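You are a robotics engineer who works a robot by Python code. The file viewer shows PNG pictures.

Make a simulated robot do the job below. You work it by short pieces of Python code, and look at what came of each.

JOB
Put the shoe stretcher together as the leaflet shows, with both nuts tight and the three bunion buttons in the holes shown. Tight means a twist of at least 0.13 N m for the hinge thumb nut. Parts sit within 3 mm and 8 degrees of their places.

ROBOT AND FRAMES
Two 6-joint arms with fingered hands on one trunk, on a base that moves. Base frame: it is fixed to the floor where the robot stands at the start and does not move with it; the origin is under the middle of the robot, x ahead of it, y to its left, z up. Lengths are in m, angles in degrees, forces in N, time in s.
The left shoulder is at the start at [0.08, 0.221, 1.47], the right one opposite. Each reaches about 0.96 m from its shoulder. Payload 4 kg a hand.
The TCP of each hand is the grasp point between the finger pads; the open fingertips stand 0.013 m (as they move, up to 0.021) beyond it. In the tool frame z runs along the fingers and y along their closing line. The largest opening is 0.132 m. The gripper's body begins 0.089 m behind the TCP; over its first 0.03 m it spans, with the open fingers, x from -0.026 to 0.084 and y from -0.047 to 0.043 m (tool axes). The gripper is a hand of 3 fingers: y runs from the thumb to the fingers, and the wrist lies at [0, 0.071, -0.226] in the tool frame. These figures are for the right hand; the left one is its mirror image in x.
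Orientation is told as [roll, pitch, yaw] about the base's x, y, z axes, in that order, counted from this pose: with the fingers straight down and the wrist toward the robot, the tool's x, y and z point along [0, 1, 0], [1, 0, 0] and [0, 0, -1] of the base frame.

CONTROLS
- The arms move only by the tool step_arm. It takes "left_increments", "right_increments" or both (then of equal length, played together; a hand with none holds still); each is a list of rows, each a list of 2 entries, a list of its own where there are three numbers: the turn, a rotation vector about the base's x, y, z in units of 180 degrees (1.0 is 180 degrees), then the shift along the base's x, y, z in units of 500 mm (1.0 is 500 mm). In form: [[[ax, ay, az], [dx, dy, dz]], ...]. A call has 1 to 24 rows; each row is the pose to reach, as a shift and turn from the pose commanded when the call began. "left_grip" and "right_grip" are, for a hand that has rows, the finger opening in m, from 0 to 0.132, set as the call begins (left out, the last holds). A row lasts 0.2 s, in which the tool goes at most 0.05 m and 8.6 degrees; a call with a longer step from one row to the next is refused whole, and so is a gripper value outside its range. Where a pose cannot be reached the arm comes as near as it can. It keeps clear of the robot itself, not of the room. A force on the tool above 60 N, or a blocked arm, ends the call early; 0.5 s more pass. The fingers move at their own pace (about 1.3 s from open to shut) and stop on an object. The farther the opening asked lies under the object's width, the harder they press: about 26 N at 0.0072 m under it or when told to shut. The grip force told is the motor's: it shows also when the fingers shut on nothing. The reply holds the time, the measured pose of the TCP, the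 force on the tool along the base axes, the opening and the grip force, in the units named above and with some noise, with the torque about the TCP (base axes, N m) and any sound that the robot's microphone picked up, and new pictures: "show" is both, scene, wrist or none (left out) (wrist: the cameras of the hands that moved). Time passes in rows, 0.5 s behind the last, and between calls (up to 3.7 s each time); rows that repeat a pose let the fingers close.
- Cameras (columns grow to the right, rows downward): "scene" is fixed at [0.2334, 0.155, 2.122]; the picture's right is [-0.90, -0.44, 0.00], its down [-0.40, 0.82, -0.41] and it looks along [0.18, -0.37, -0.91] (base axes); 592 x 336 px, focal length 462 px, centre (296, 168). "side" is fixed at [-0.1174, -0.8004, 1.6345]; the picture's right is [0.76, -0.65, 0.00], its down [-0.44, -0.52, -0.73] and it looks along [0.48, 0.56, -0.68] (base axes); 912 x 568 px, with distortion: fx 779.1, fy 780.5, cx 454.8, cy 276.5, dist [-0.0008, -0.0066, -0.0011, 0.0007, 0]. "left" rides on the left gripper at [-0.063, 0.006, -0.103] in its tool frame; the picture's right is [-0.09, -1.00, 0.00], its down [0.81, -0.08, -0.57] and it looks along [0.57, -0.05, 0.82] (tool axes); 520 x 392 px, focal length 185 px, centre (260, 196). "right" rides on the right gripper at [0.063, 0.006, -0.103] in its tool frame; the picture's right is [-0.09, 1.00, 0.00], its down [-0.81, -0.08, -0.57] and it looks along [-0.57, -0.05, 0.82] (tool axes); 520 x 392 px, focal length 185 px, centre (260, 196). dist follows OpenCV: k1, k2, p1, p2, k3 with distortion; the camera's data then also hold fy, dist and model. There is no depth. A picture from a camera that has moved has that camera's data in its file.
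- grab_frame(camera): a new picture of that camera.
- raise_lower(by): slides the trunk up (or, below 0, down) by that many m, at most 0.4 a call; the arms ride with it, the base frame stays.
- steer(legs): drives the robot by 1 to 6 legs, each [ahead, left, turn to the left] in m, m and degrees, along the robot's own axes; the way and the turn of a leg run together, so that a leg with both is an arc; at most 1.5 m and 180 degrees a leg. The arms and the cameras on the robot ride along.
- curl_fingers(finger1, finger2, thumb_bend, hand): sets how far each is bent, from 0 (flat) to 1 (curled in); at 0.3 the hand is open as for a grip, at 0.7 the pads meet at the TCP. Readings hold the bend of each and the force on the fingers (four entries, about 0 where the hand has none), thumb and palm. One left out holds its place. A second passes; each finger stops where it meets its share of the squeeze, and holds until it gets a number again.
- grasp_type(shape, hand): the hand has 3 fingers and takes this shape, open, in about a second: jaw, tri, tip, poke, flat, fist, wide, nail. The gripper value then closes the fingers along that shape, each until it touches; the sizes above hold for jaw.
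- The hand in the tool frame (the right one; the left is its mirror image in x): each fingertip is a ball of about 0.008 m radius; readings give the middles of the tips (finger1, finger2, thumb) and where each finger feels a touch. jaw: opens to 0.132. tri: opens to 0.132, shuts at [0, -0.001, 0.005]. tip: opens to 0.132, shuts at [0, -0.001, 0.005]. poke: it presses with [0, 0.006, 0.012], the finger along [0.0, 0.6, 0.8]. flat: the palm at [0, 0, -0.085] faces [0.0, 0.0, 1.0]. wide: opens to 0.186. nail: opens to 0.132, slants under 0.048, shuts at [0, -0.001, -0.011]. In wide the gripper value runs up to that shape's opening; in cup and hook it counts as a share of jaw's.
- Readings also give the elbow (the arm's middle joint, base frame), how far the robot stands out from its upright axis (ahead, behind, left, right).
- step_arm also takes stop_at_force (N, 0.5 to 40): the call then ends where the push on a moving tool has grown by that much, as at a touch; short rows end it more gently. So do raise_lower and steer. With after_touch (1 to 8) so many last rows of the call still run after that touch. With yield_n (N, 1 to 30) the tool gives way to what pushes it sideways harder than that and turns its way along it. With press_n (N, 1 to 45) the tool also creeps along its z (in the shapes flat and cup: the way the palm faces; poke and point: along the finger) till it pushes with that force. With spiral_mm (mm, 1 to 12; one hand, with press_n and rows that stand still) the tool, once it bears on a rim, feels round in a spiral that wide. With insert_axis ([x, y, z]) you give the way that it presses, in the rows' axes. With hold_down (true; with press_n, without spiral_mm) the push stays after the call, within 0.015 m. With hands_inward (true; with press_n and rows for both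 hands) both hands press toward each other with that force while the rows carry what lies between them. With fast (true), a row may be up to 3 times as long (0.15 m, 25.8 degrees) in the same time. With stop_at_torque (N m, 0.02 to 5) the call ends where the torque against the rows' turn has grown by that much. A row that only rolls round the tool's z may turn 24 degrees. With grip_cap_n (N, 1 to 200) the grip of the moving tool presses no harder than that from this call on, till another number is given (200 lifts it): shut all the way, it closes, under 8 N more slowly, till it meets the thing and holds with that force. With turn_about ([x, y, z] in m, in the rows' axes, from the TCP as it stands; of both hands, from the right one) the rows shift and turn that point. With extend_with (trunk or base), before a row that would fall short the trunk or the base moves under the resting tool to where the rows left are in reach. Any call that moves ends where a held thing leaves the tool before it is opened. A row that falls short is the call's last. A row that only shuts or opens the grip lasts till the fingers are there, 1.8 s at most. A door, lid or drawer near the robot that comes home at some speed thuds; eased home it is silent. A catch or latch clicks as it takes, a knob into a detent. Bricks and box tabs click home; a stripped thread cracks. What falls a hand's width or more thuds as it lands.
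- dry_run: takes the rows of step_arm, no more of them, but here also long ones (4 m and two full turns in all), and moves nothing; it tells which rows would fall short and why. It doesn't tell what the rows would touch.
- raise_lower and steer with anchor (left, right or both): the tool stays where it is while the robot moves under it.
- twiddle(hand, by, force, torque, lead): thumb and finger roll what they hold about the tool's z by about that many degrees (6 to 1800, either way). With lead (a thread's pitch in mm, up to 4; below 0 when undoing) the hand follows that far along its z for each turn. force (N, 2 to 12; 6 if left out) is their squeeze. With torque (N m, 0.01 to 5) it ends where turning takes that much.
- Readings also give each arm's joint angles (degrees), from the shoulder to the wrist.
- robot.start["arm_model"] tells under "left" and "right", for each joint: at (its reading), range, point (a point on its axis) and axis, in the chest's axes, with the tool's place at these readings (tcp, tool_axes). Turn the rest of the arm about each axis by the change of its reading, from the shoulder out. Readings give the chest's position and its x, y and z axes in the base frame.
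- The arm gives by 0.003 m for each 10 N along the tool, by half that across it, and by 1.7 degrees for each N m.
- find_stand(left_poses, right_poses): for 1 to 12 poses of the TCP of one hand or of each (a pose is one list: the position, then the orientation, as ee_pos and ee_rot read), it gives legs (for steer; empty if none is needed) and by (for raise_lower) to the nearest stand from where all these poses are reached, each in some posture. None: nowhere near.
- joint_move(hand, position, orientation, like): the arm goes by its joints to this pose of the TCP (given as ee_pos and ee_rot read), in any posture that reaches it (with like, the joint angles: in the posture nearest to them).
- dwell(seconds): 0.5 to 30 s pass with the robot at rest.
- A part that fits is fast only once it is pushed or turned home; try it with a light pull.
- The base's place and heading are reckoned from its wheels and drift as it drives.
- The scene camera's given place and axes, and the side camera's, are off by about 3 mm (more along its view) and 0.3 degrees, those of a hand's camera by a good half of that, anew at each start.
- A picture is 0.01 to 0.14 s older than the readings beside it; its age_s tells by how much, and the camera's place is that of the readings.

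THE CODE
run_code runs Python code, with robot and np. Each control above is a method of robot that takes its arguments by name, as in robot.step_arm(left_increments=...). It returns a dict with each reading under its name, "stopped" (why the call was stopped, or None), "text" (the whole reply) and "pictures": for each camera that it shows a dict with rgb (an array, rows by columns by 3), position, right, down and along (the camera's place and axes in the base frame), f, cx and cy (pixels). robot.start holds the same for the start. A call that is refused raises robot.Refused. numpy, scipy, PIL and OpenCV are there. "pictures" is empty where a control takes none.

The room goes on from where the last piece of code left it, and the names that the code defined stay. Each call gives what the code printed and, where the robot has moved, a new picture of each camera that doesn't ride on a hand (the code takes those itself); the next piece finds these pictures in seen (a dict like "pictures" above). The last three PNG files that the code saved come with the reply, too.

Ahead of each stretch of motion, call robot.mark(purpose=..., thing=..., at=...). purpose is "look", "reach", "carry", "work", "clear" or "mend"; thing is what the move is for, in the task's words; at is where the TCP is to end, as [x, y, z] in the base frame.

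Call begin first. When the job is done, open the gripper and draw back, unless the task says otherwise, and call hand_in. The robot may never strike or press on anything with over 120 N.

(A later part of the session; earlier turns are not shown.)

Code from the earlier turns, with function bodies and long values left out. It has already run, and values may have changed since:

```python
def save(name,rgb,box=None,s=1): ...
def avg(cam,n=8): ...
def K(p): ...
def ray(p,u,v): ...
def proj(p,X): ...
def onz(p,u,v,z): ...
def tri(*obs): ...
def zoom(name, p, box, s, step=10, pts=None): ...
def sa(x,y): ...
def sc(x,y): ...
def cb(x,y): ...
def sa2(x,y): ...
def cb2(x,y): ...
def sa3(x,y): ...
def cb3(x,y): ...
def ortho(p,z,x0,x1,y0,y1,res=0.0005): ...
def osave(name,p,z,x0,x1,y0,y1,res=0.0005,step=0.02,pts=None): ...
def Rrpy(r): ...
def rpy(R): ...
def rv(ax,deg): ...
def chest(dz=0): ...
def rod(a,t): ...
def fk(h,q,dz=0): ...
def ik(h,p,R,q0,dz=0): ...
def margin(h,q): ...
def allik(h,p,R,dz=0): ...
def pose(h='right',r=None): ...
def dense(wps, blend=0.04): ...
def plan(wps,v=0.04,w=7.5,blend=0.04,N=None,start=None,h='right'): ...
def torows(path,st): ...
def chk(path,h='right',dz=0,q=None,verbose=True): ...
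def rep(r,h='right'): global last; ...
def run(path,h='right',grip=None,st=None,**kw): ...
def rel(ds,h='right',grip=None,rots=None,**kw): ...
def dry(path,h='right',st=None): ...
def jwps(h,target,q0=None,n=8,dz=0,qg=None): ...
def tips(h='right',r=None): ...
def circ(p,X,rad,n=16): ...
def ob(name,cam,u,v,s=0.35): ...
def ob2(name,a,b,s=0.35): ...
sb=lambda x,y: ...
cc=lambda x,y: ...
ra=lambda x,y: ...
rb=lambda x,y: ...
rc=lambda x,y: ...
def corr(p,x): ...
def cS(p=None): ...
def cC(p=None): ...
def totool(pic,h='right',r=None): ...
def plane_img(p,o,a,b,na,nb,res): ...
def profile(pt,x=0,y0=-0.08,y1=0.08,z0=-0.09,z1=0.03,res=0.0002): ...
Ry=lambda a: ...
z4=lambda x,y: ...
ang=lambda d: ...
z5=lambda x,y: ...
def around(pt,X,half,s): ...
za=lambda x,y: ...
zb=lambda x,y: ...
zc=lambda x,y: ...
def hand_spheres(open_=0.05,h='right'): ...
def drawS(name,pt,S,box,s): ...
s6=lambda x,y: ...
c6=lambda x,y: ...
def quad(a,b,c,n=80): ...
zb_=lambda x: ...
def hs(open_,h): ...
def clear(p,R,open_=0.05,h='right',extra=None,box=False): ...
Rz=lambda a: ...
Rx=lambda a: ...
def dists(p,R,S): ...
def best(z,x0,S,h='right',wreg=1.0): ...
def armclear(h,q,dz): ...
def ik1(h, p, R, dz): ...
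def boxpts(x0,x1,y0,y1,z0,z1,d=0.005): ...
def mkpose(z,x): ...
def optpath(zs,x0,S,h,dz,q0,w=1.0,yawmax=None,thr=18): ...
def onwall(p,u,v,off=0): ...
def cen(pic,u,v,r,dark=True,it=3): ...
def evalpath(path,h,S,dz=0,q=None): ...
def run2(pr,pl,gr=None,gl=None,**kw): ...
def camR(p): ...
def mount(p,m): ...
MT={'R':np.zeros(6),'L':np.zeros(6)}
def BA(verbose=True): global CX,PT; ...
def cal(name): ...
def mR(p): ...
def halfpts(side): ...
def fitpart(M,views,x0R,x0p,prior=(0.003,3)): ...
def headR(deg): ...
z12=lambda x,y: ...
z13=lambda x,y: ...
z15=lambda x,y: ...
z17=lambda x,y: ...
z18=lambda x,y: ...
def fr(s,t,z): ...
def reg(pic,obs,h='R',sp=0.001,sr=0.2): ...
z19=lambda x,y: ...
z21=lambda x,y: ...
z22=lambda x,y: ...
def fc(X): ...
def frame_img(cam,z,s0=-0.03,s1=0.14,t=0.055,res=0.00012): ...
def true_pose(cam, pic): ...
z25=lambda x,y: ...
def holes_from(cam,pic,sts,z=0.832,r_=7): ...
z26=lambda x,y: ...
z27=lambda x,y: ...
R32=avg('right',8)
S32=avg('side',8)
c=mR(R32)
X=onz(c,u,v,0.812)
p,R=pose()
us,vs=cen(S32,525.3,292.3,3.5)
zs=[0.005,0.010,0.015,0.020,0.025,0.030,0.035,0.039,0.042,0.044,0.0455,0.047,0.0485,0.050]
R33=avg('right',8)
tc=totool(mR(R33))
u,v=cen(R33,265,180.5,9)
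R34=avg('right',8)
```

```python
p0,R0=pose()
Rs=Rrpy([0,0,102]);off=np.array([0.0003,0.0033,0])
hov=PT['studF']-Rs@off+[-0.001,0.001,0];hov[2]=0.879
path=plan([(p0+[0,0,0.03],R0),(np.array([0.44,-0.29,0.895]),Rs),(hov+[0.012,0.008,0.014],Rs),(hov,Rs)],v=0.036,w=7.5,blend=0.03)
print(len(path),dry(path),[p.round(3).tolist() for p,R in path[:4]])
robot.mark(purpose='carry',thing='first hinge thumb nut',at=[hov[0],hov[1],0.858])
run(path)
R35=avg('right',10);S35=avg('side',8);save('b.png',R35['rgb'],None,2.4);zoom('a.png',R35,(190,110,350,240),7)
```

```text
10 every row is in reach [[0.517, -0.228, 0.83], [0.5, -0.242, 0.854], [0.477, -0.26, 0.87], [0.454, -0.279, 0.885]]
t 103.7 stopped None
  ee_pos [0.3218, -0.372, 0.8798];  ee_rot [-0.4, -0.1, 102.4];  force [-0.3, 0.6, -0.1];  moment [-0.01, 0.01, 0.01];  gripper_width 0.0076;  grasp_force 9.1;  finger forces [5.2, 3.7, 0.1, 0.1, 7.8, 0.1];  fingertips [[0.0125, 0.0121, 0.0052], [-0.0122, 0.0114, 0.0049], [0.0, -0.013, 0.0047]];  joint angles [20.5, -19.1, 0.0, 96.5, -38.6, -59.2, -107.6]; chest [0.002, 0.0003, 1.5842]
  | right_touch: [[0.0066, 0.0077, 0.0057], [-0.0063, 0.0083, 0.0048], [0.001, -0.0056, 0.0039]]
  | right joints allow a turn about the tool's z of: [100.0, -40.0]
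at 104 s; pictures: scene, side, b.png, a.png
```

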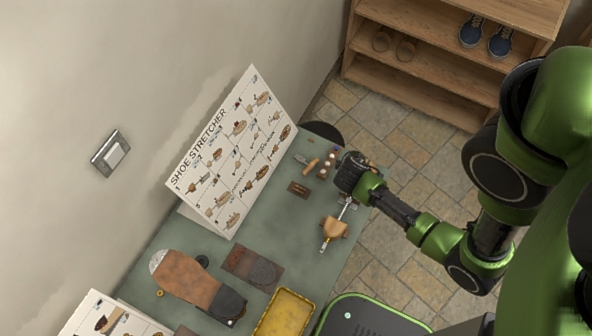

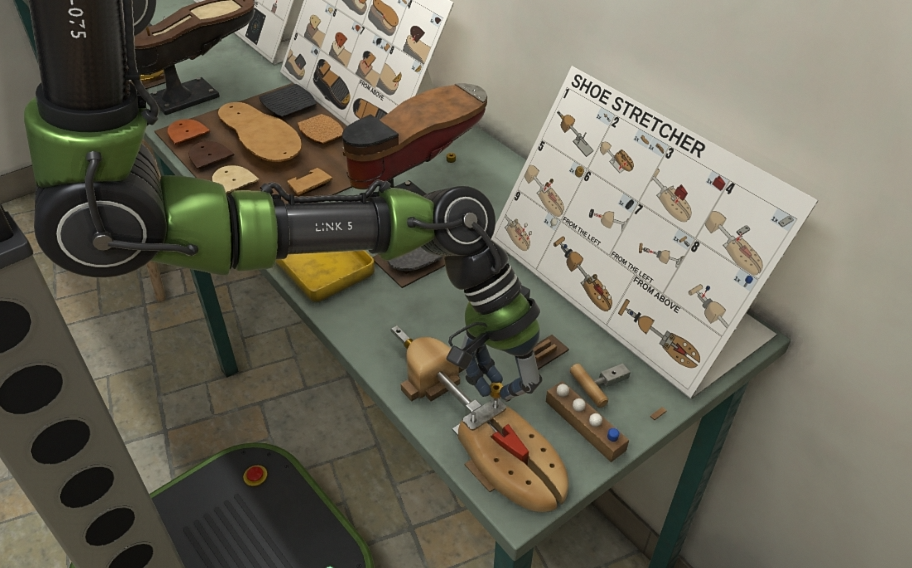

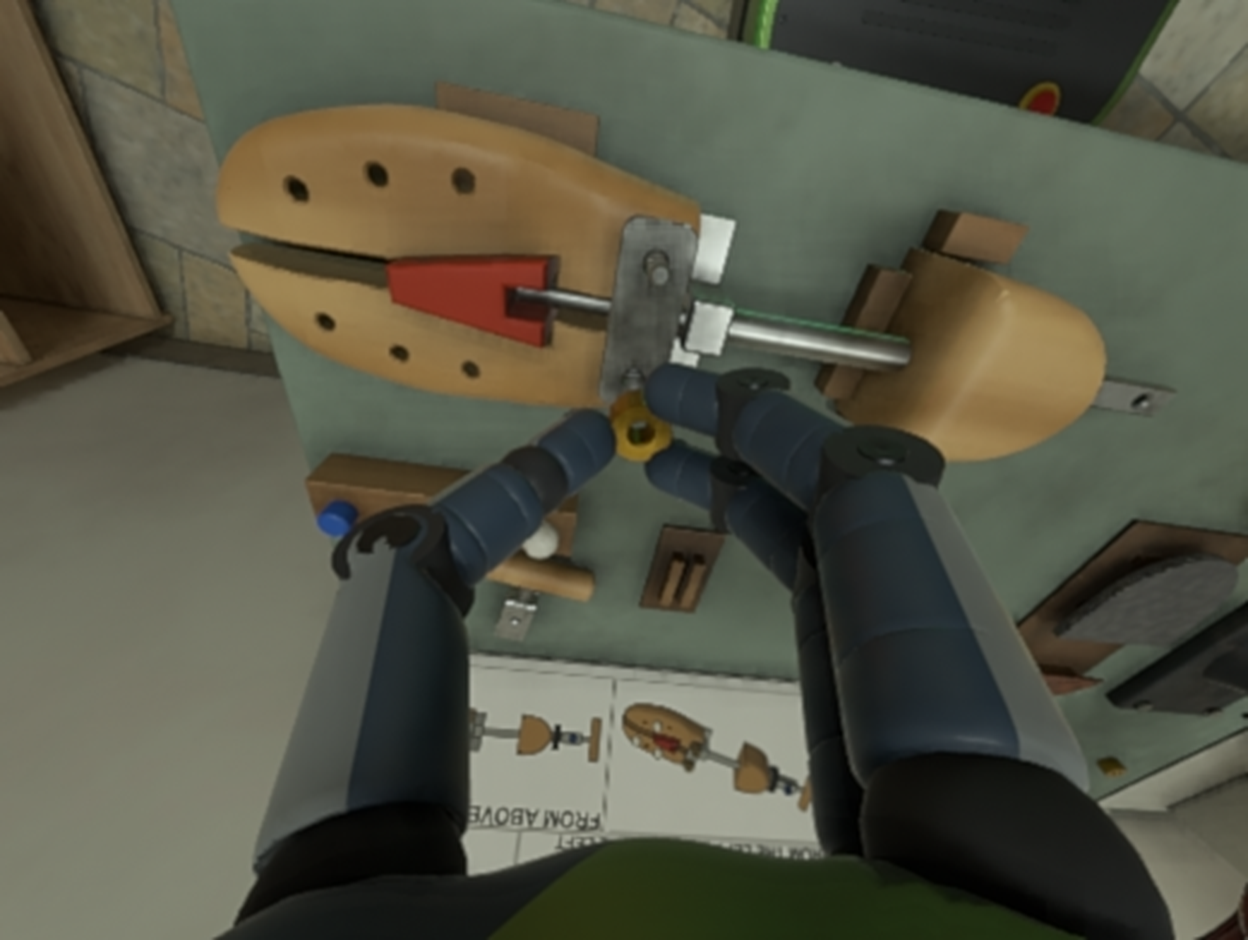

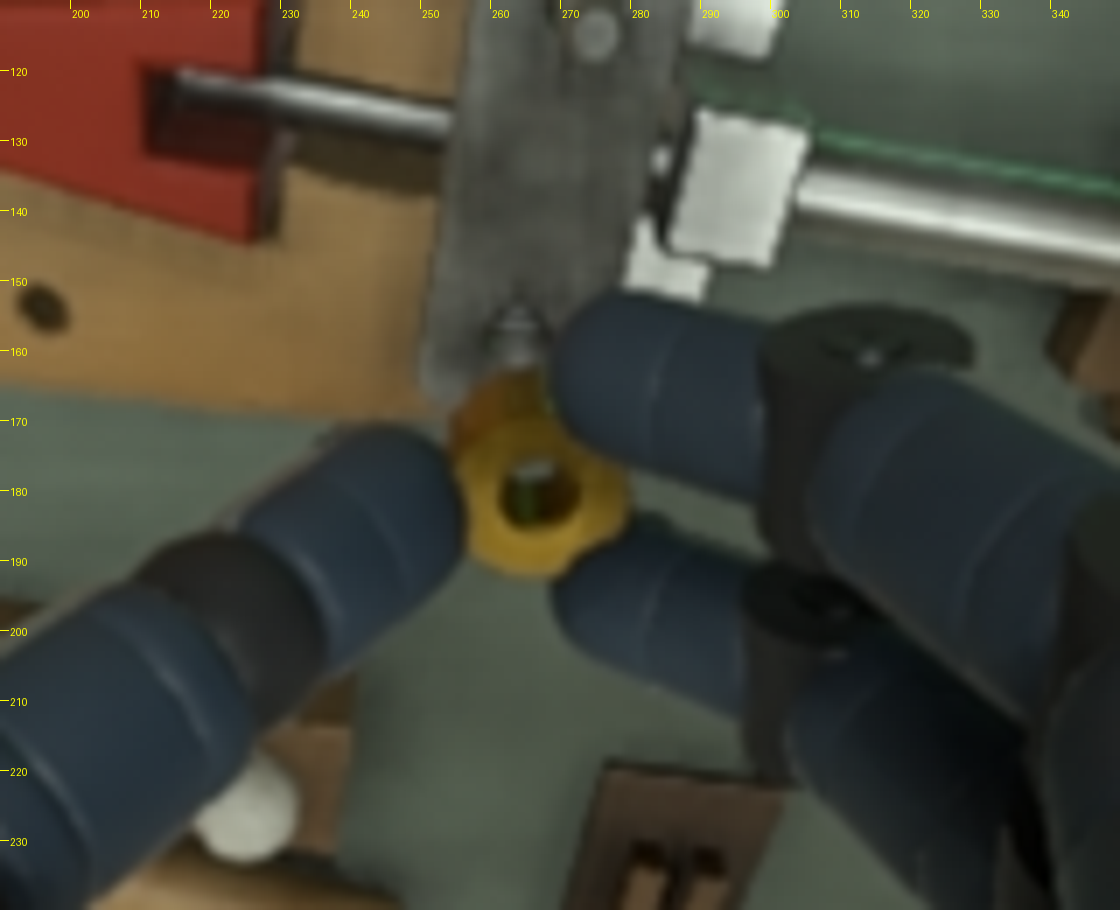

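```python
def autoreg(pic,names,h='R',r=6,extra=[],sp=0.002,sr=0.4):
    c0=mount(pic,MT[h]);obs=[]
    for n in names:
        u,v=proj(c0,PT[n]);obs.append((n,cen(pic,u,v,r)))
    return reg(pic,obs+list(extra),h,sp,sr)
HN=['hA1','hA2','hA3','hB1','hB2','hB3']
c35=autoreg(R35,HN,r=8,extra=[('studN',(274.9,114.9))])
un=cen(R35,267,180.3,9);print(un)
pt,Rt=true_pose(c35,R35);print(pt,rpy(Rt))
tc=totool(mR(R35));nt=onz(tc,*un,0.003);print('nut in tool',nt,'in base',pt+Rt@nt,'studF',PT['studF'])
pts=[proj(c35,PT['studF']*[1,1,0]+[0,0,z]) for z in(0.8415,0.8575,pt[2]-0.013,pt[2]-0.003)]+[proj(c35,PT['studN']*[1,1,0]+[0,0,z]) for z in(0.8415,0.8575)]
zoom('a.png',R35,(240,95,300,200),10,pts=pts)
u,v=proj(cS(S35),pt+Rt@nt);zoom('b.png',S35,(int(u)-30,int(v)-20,int(u)+30,int(v)+35),16,pts=[(u,v),proj(cS(S35),PT['studF']),proj(cS(S35),PT['studN'])])
```

```text
reg [1.6 0.4 0.9] [-0.09 -0.16  0.06] res px [ 0.4  0.2 -0.2  0.  -0.2  0.   0.1  0.1  0.1 -0.2  0.  -0.1 -0.1 -0.1]
(267.26647144948754, 180.71540995607614)
[ 0.3237 -0.3717  0.8809] [ -0.5392   0.0191 102.462 ]
nut in tool [0.0022 0.0025 0.003 ] in base [ 0.321  -0.3698  0.8779] studF [ 0.3213 -0.3712  0.8571]
at 104 s; pictures: a.png, b.png
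```

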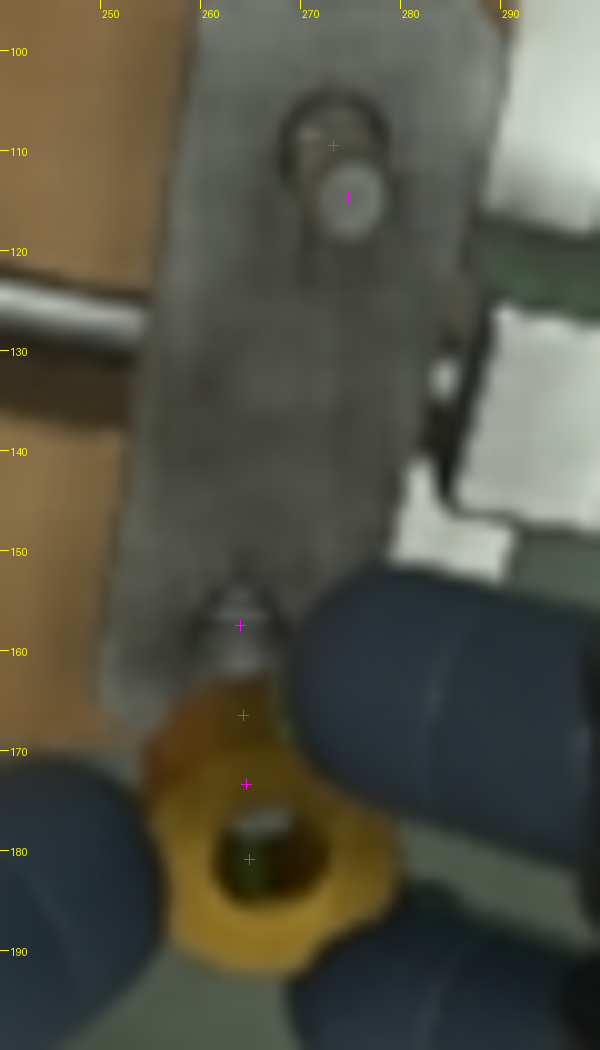

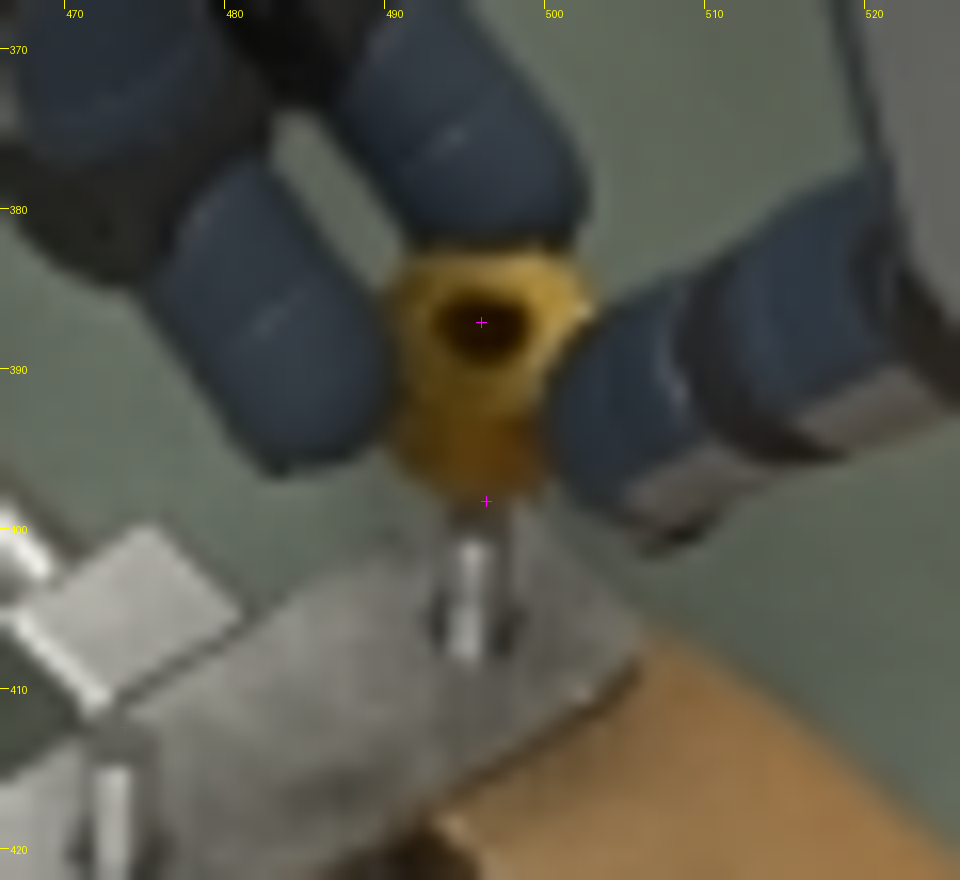

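```python
d=np.array([0.0002,-0.0014,0])
zs=[0.003,0.006,0.008,0.010,0.012,0.014,0.016,0.018,0.020,0.022,0.024,0.026]
r=rel([d*min(1,(i+1)/2)+[0,0,-z] for i,z in enumerate(zs)],stop_at_force=3)
R36=avg('right',10);S36=avg('side',8);zoom('a.png',R36,(220,110,320,210),9);zoom('b.png',S36,(466,367,526,422),16)
```

```text
t 106.6 stopped stopped in row 12 (right hand): the force on the tool changed by as much as was asked; the commanded pose now lies on the row's line, as far along as the tool got
  ee_pos [0.321, -0.3743, 0.859];  ee_rot [-0.3, -0.1, 102.4];  force [-2.0, 1.4, 0.3];  moment [0.05, 0.02, 0.0];  gripper_width 0.0076;  grasp_force 8.8;  finger forces [6.5, 4.2, 0.0, 0.1, 7.6, 0.0];  fingertips [[0.0125, 0.0121, 0.0052], [-0.0122, 0.0114, 0.0049], [-0.0006, -0.0119, 0.0045]];  joint angles [20.8, -17.9, 0.0, 91.9, -39.9, -56.5, -105.4]; chest [0.002, 0.0005, 1.5842]
  | right_touch: [[0.0067, 0.0073, 0.0047], [-0.0063, 0.0076, 0.0053], [0.0014, -0.0059, 0.0042]]
  | right joints allow a turn about the tool's z of: [310.0, -40.0]
  | stopped in row 12 (right hand): the force on the tool changed by as much as was asked; the commanded pose now lies on the row's line, as far along as the tool got
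at 107 s; pictures: scene, side, a.png, b.png
```

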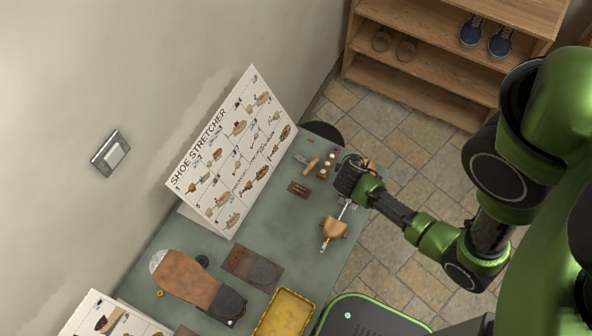

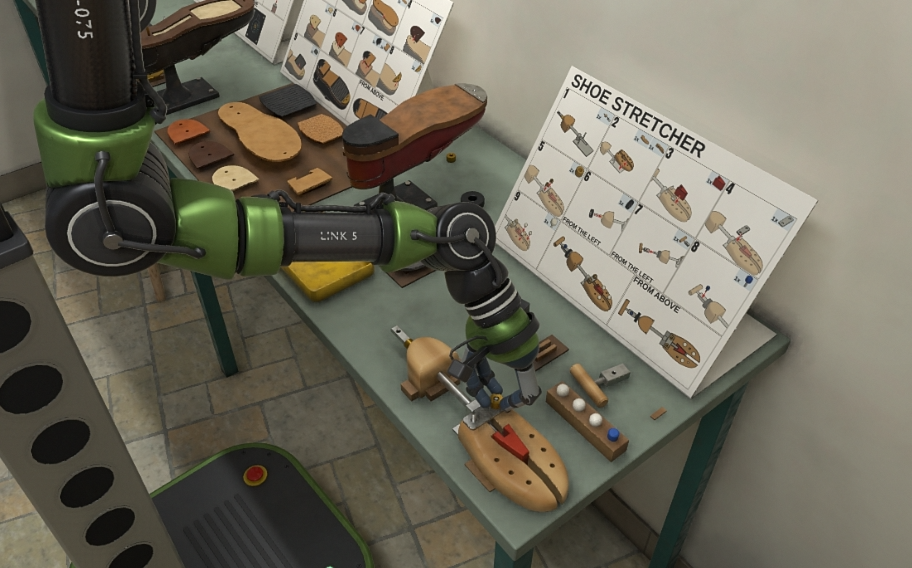

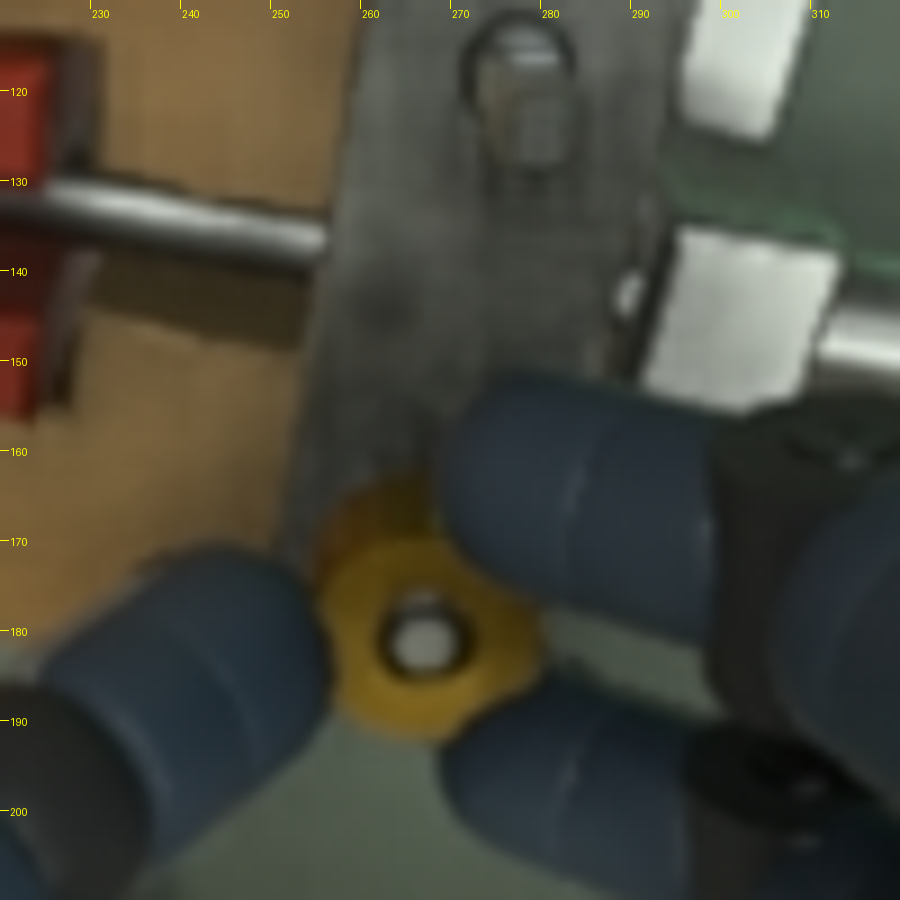

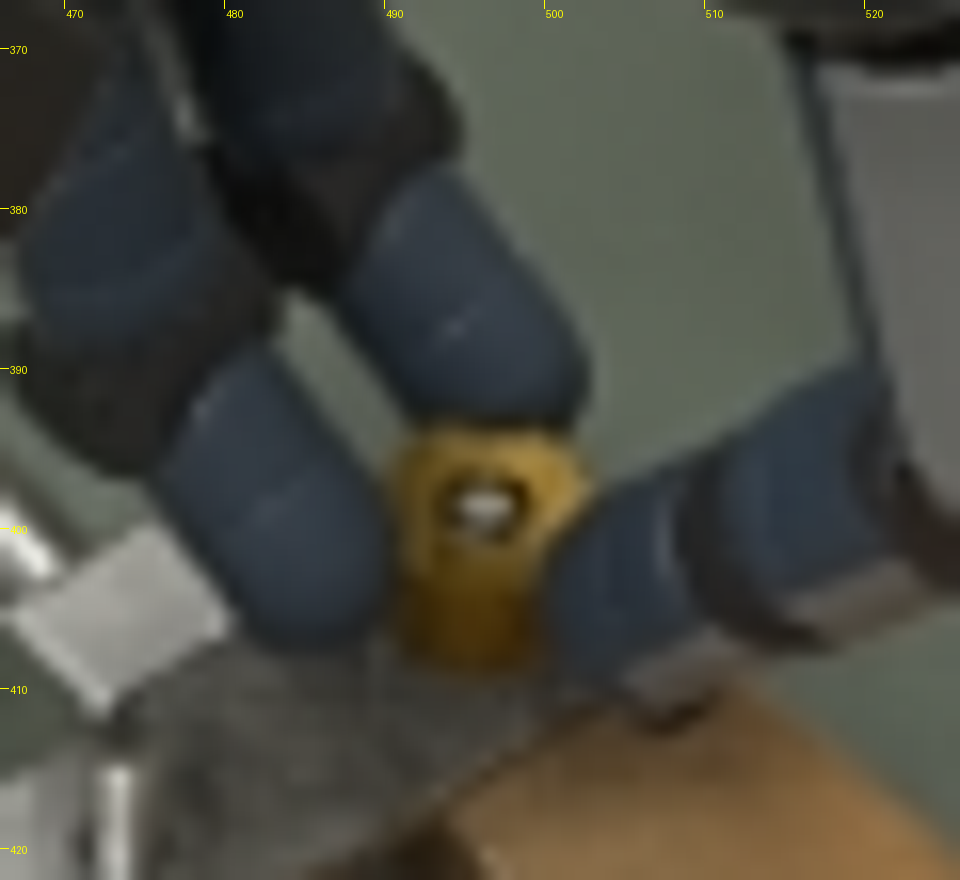

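```python
robot.mark(purpose='work',thing='first hinge thumb nut',at=[0.3213,-0.3743,0.855])
r=rep(robot.twiddle(hand='right',by=180,force=8,torque=0.15,lead=1.25))
print(r['text'])
R37=avg('right',10);S37=avg('side',8);zoom('a.png',R37,(220,110,320,210),9);zoom('b.png',S37,(466,367,526,422),16)
```

```text
t 115.3 stopped None
  ee_pos [0.3205, -0.3713, 0.8581];  ee_rot [0.4, 0.1, -77.6];  force [0.7, -0.3, -0.5];  moment [-0.01, 0.0, -0.04];  gripper_width 0.0132;  grasp_force 0.1;  finger forces [0.0, 0.0, 0.0, 0.0, 0.0, 0.0];  fingertips [[0.0124, 0.015, 0.0059], [-0.0123, 0.0142, 0.0059], [0.0003, -0.0171, 0.0045]];  joint angles [41.0, -3.8, 0.0, 79.1, 24.0, -107.7, 37.1]; chest [0.0023, -0.0, 1.5842]
  | left_mean force: [0.0, -0.05, -0.29]
  | right_mean force: [-0.05, 1.01, 0.35]
  | fingers rolled: 180.0
  | strokes: 2
time: 115.3
left_ee_pos: [0.5278, 0.3465, 1.2128]
left_ee_rot: [21.8, -2.1, -85.3]
left_force: [-0.4, -0.1, -0.2]
left_mean force: [0.0, -0.05, -0.29]
left_moment: [0.01, 0.03, -0.01]
left_gripper_width: 0.0389
left_grasp_force: 0.0
left_shape: jaw
left_bend: [0.58, 0.58, 0.58]
left_finger forces: [0.0, 0.0, 0.0, 0.0, 0.0, 0.0]
left_fingertips: [[-0.0124, 0.027, 0.0047], [0.0118, 0.0269, 0.0049], [0.0, -0.0292, 0.0042]]
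left_joint angles: [8.8, 8.9, 0.0, 124.1, -37.9, -105.2, -105.3]
left_elbow: [0.1752, 0.2366, 1.2188]
right_ee_pos: [0.3205, -0.3713, 0.8581]
right_ee_rot: [0.4, 0.1, -77.6]
right_force: [0.7, -0.3, -0.5]
right_mean force: [-0.05, 1.01, 0.35]
right_moment: [-0.01, 0.0, -0.04]
right_gripper_width: 0.0132
right_grasp_force: 0.1
right_shape: tip
right_bend: [0.65, 0.66, 0.66]
right_finger forces: [0.0, 0.0, 0.0, 0.0, 0.0, 0.0]
right_fingertips: [[0.0124, 0.015, 0.0059], [-0.0123, 0.0142, 0.0059], [0.0003, -0.0171, 0.0045]]
right_joint angles: [41.0, -3.8, 0.0, 79.1, 24.0, -107.7, 37.1]
right_elbow: [0.0888, -0.2281, 1.2093]
trunk travel left (down, up): [-0.837, 0.003]
robot x, y, heading: [0.0001, 0.0015, -0.0]
stands out: [0.554, 0.29, 0.416, 0.507]
chest position: [0.0023, -0.0, 1.5842]
chest axes: [[1.0, 0.0, -0.0017], [0.0, 1.0, 0.0002], [0.0017, -0.0002, 1.0]]
fingers rolled: 180.0
strokes: 2
at 115 s; pictures: scene, side, a.png, b.png
```

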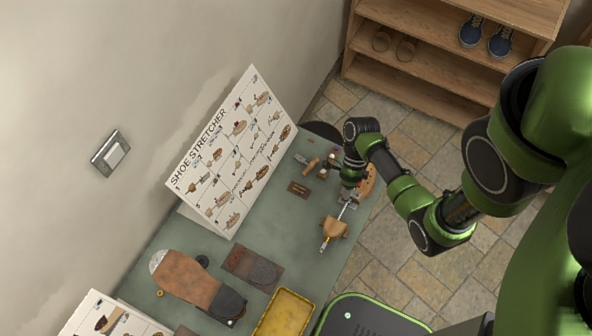

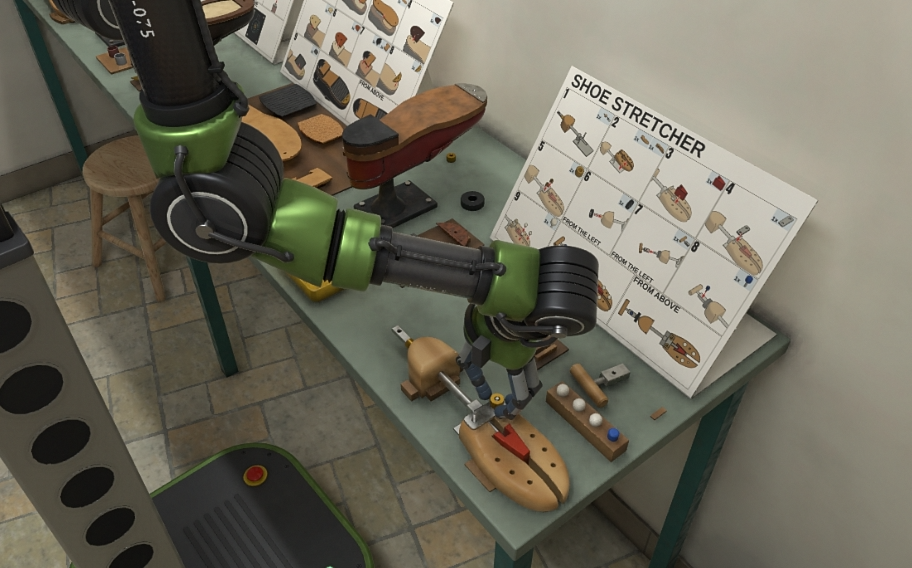

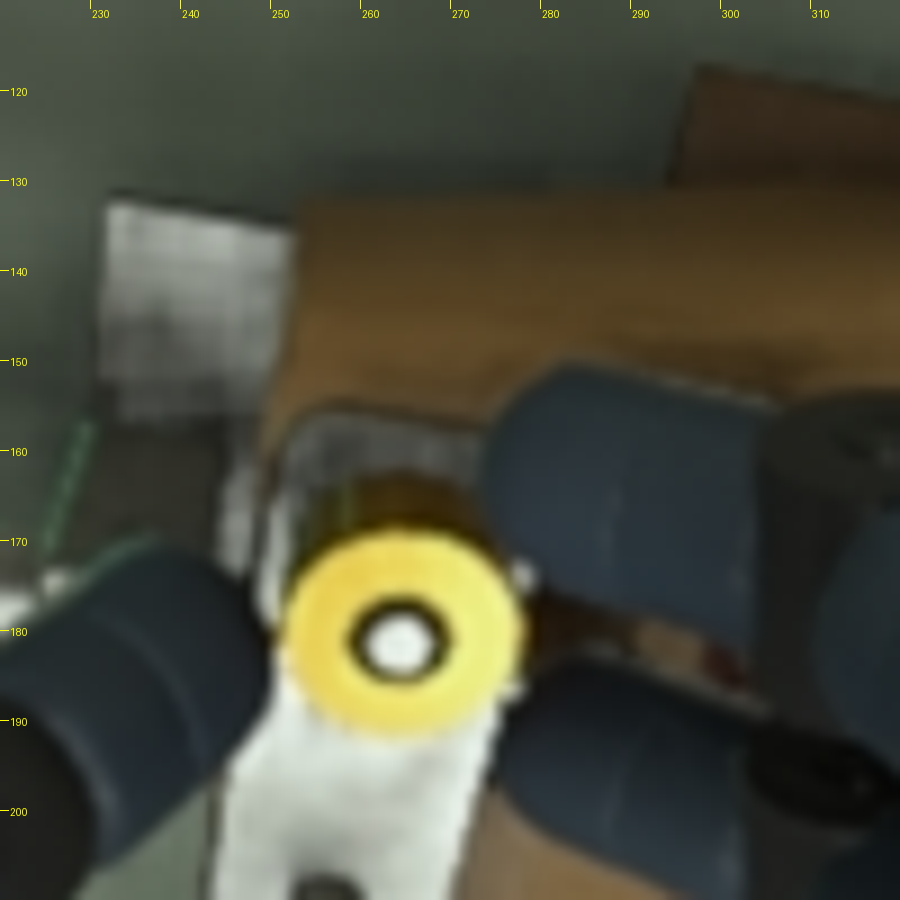

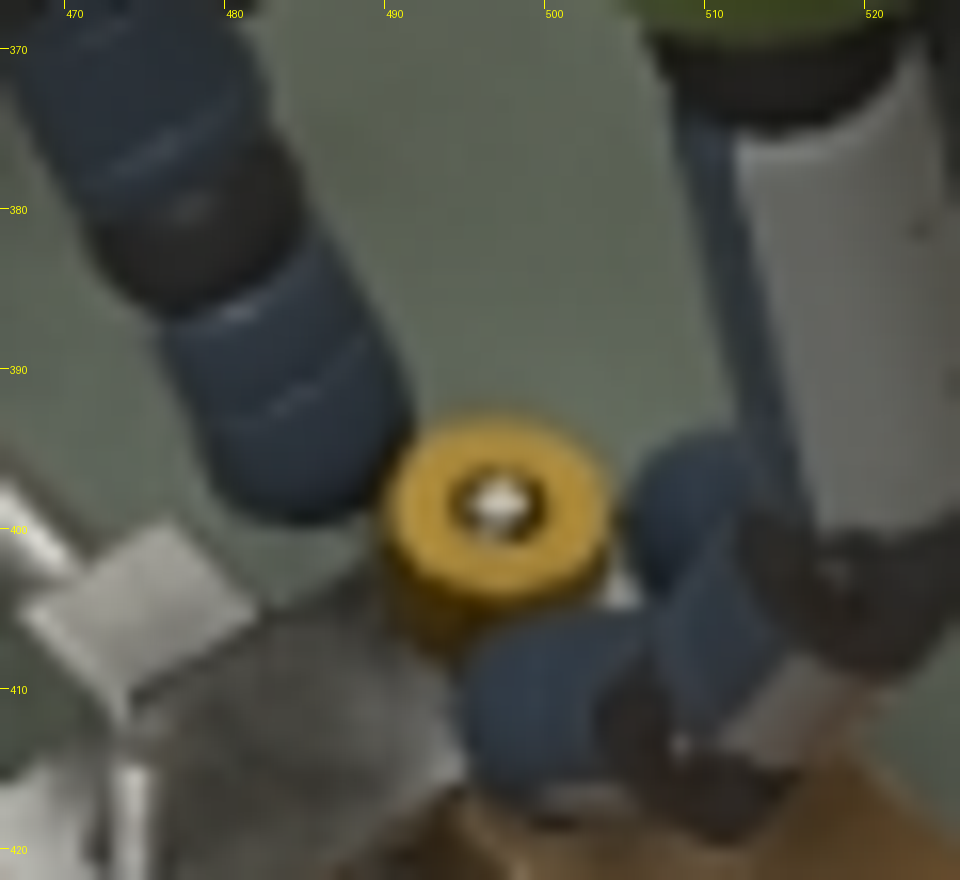

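```python
tcR=totool(mR(R33),r=None)
# fixed camera model in the tool frame
cm=dict(R37);cm['position']=np.array([0.063,0.006,-0.103]);
import copy
def toolcam(pic,h='right'):
    q=dict(pic);q.update(TC[h]);return mount(q,MT[h[0].upper()])
rr=robot.grab_frame(camera='right');print(rr.keys() if isinstance(rr,dict) else rr)
pp=rr['pictures']['right'];tt=totool(pp,r=rr) if 'right_ee_pos' in rr else None
print({k:np.round(tt[k],4) for k in('position','right','down','along')} if tt else None)
p,R=pose()
pth=[(p,rv([0,0,1],-a)@R) for a in range(20,140,20)]
chk(pth);print(dry(pth))
```

```text
dict_keys(['stopped', 'text', 'taken', 'pictures'])
None
[ 0.32  -0.371  0.858] [  0.   0. -98.] [  44.   -6.    0.   81.   32. -100.   52.] m 15 
[ 0.32  -0.371  0.858] [   0.    0. -118.] [ 46.  -9.   0.  84.  38. -90.  67.] m 25 
[ 0.32  -0.371  0.858] [   0.    0. -138.] [ 46. -13.   0.  88.  41. -77.  81.] m 38 
[ 0.32  -0.371  0.858] [   0.    0. -158.] [ 45. -16.   0.  90.  42. -63.  97.] m 50 
[ 0.32  -0.371  0.858] [   0.    0. -178.] [ 42. -19.   0.  93.  36. -48. 117.] m 47 
[ 0.32  -0.371  0.858] [  0.   0. 162.] [ 36. -21.   0.  94.  20. -36. 149.] m 23 
every row is in reach
at 115 s; pictures: scene, side
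```

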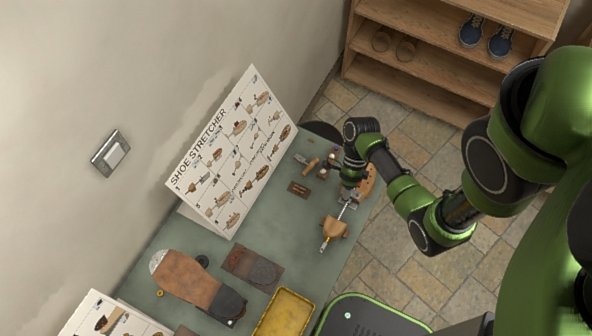

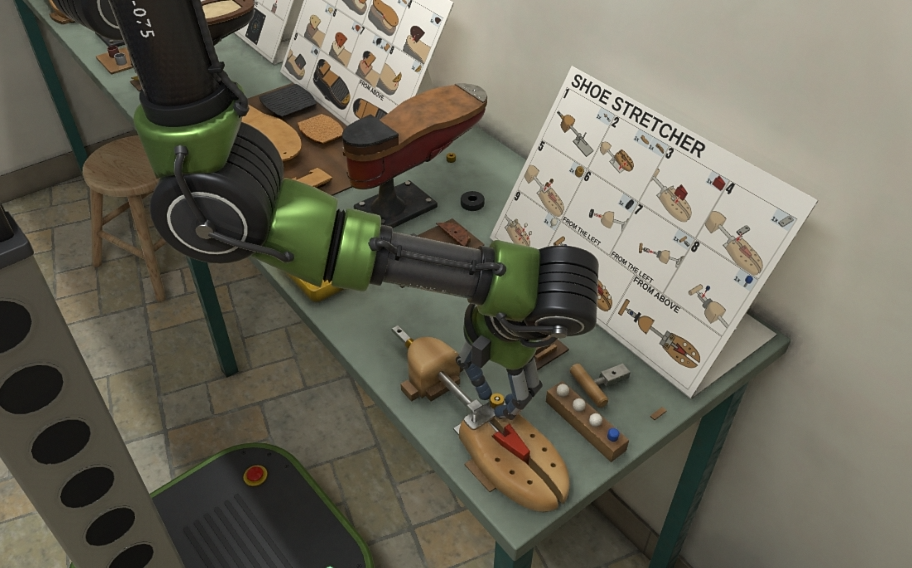

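```python
TC={}
for h in('right','left'):
    if h in robot.start['pictures']:
        t_=totool(robot.start['pictures'][h],h,robot.start);TC[h]={k:t_[k] for k in('position','right','down','along')};print(h,{k:v.round(4) for k,v in TC[h].items()})
for nm,pic,uv in(('R33',R33,(265,180.5)),('R34',R34,(267,181)),('R35',R35,(267.2,180.7)),('R36',R36,(267.2,180.8)),('R37',R37,(264.4,181))):
    print(nm,onz(toolcam(pic),*uv,0.003).round(4))
```

```text
right {'position': array([ 0.0609,  0.0051, -0.1036]), 'right': array([-0.0929,  0.9957, -0.0007]), 'down': array([-0.8147, -0.0766, -0.5749]), 'along': array([-0.5724, -0.0528,  0.8183])}
left {'position': array([-0.0653,  0.0077, -0.1037]), 'right': array([-0.094 , -0.9956, -0.0025]), 'down': array([ 0.8153, -0.0755, -0.5742]), 'along': array([ 0.5714, -0.056 ,  0.8187])}
R33 [-0.0015  0.0025  0.003 ]
R34 [-0.002   0.0038  0.003 ]
R35 [-0.0018  0.004   0.003 ]
R36 [-0.0019  0.004   0.003 ]
R37 [-0.0019  0.0021  0.003 ]
at 115 s; pictures: none, as the robot has not moved
```

```python
TC['right']['position']=np.array([0.063,0.006,-0.103]);TC['left']['position']=np.array([-0.063,0.006,-0.103])
for nm,pic,uv in(('R34',R34,(267,181)),('R35',R35,(267.2,180.7)),('R37',R37,(264.4,181))):
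    print(nm,onz(toolcam(pic),*uv,0.003).round(4))
p,R=pose()
r=rel([R@np.array([0,-0.0008,0])]*1+[R@np.array([0,-0.0008,0])],grip=0.0,grip_cap_n=9)
R38=avg('right',6);zoom('a.png',R38,(220,110,320,210),9);print(onz(toolcam(R38),*cen(R38,266,181.5,5,dark=False),0.003))
```

```text
R34 [0.0004 0.0047 0.003 ]
R35 [0.0006 0.0049 0.003 ]
R37 [0.0006 0.003  0.003 ]
t 116.5 stopped None
  ee_pos [0.3198, -0.3696, 0.8596];  ee_rot [0.4, 0.1, -77.6];  force [-0.6, 1.5, 0.7];  moment [-0.01, 0.0, 0.03];  gripper_width 0.0064;  grasp_force 9.1;  finger forces [5.9, 3.4, 0.0, 0.0, 10.1, 0.0];  fingertips [[0.0115, 0.011, 0.0055], [-0.0114, 0.0104, 0.004], [0.0003, -0.0132, 0.0042]];  joint angles [40.9, -3.8, 0.0, 79.1, 24.0, -107.6, 37.2]; chest [0.002, 0.0002, 1.5842]
  | right_touch: [[0.007, 0.0078, 0.0063], [-0.0051, 0.0075, 0.0052], [0.0008, -0.0059, 0.0044]]
  | right joints allow a turn about the tool's z of: [130.0, -220.0]
[-0.0004  0.0043  0.003 ]
at 117 s; pictures: scene, side, a.png
```

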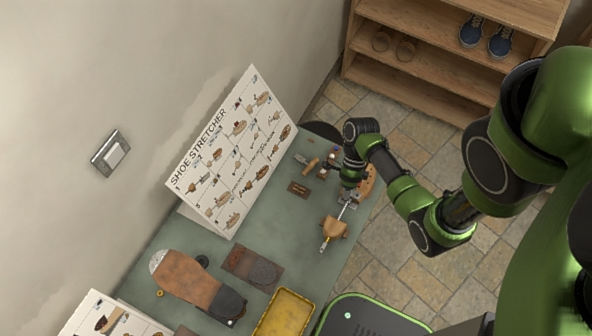

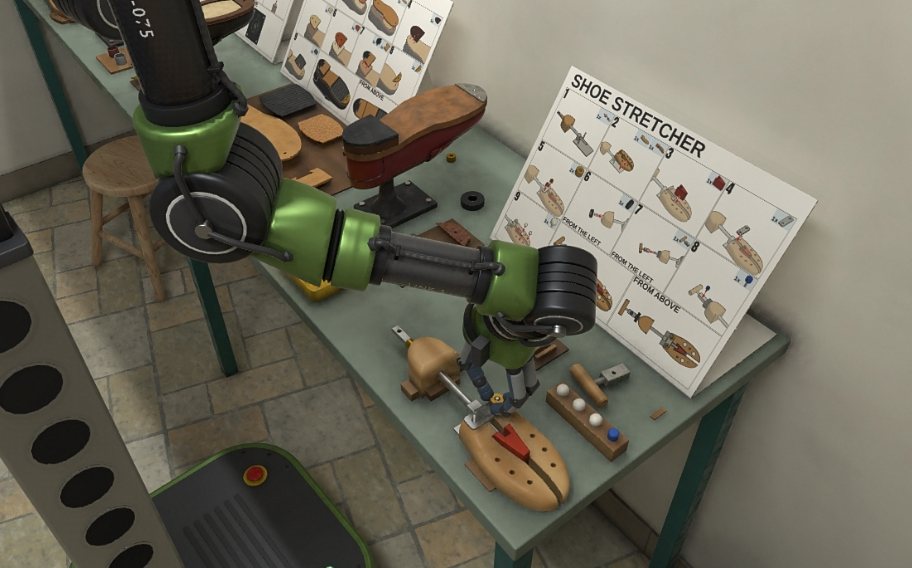

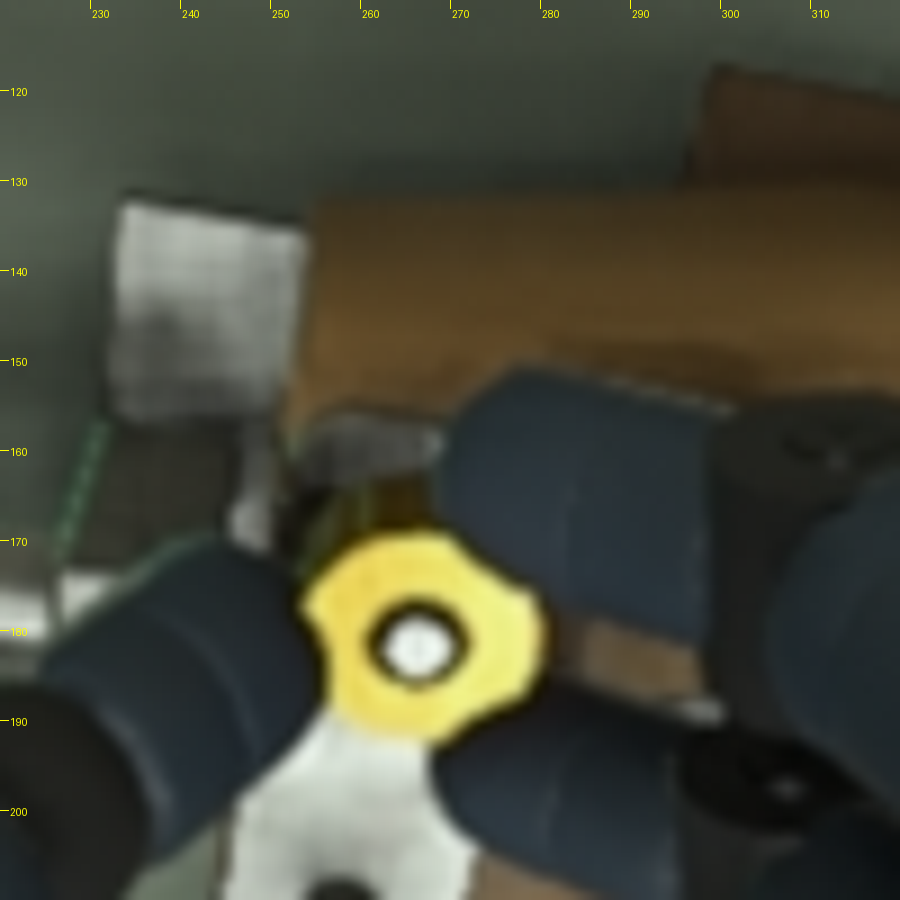

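```python
def turn(deg,h='right',step=20,oy=0.0028,dz=0,shift=(0,0,0),**kw):
    # deg>0: clockwise seen from above, about the nut's axis
    p,R=pose(h);n=int(np.ceil(abs(deg)/step));u=(np.arange(n)+1)/n
    return rel([np.array(shift)*x+[0,0,dz*x] for x in u],h,rots=[[0,0,-deg*x] for x in u],turn_about=(R@np.array([0,oy,0])).tolist(),**kw)
try:
    r=turn(120,press_n=2,stop_at_torque=0.14)
except robot.Refused as e: print('refused',e)
R39=avg('right',8);S39=avg('side',8);zoom('a.png',R39,(220,110,320,210),9);zoom('b.png',S39,(466,367,526,422),16)
```

```text
t 118.3 stopped None
  ee_pos [0.324, -0.372, 0.8577];  ee_rot [-0.1, 0.3, 162.0];  force [-0.5, 5.0, 0.4];  moment [-0.01, 0.03, 0.0];  gripper_width 0.0054;  grasp_force 9.1;  finger forces [8.1, 7.7, 0.0, 0.0, 9.9, 0.0];  fingertips [[0.0117, 0.0115, 0.0052], [-0.0114, 0.0104, 0.004], [0.0003, -0.0117, 0.0037]];  joint angles [36.7, -20.9, 0.0, 93.6, 21.2, -35.7, 148.1]; chest [0.0009, 0.0006, 1.5856]
  | right_touch: [[0.0071, 0.008, 0.0054], [-0.0069, 0.0066, 0.0045], [0.0003, -0.0055, 0.004]]
  | right joints allow a turn about the tool's z of: [10.0, -340.0]
at 118 s; pictures: scene, side, a.png, b.png
```

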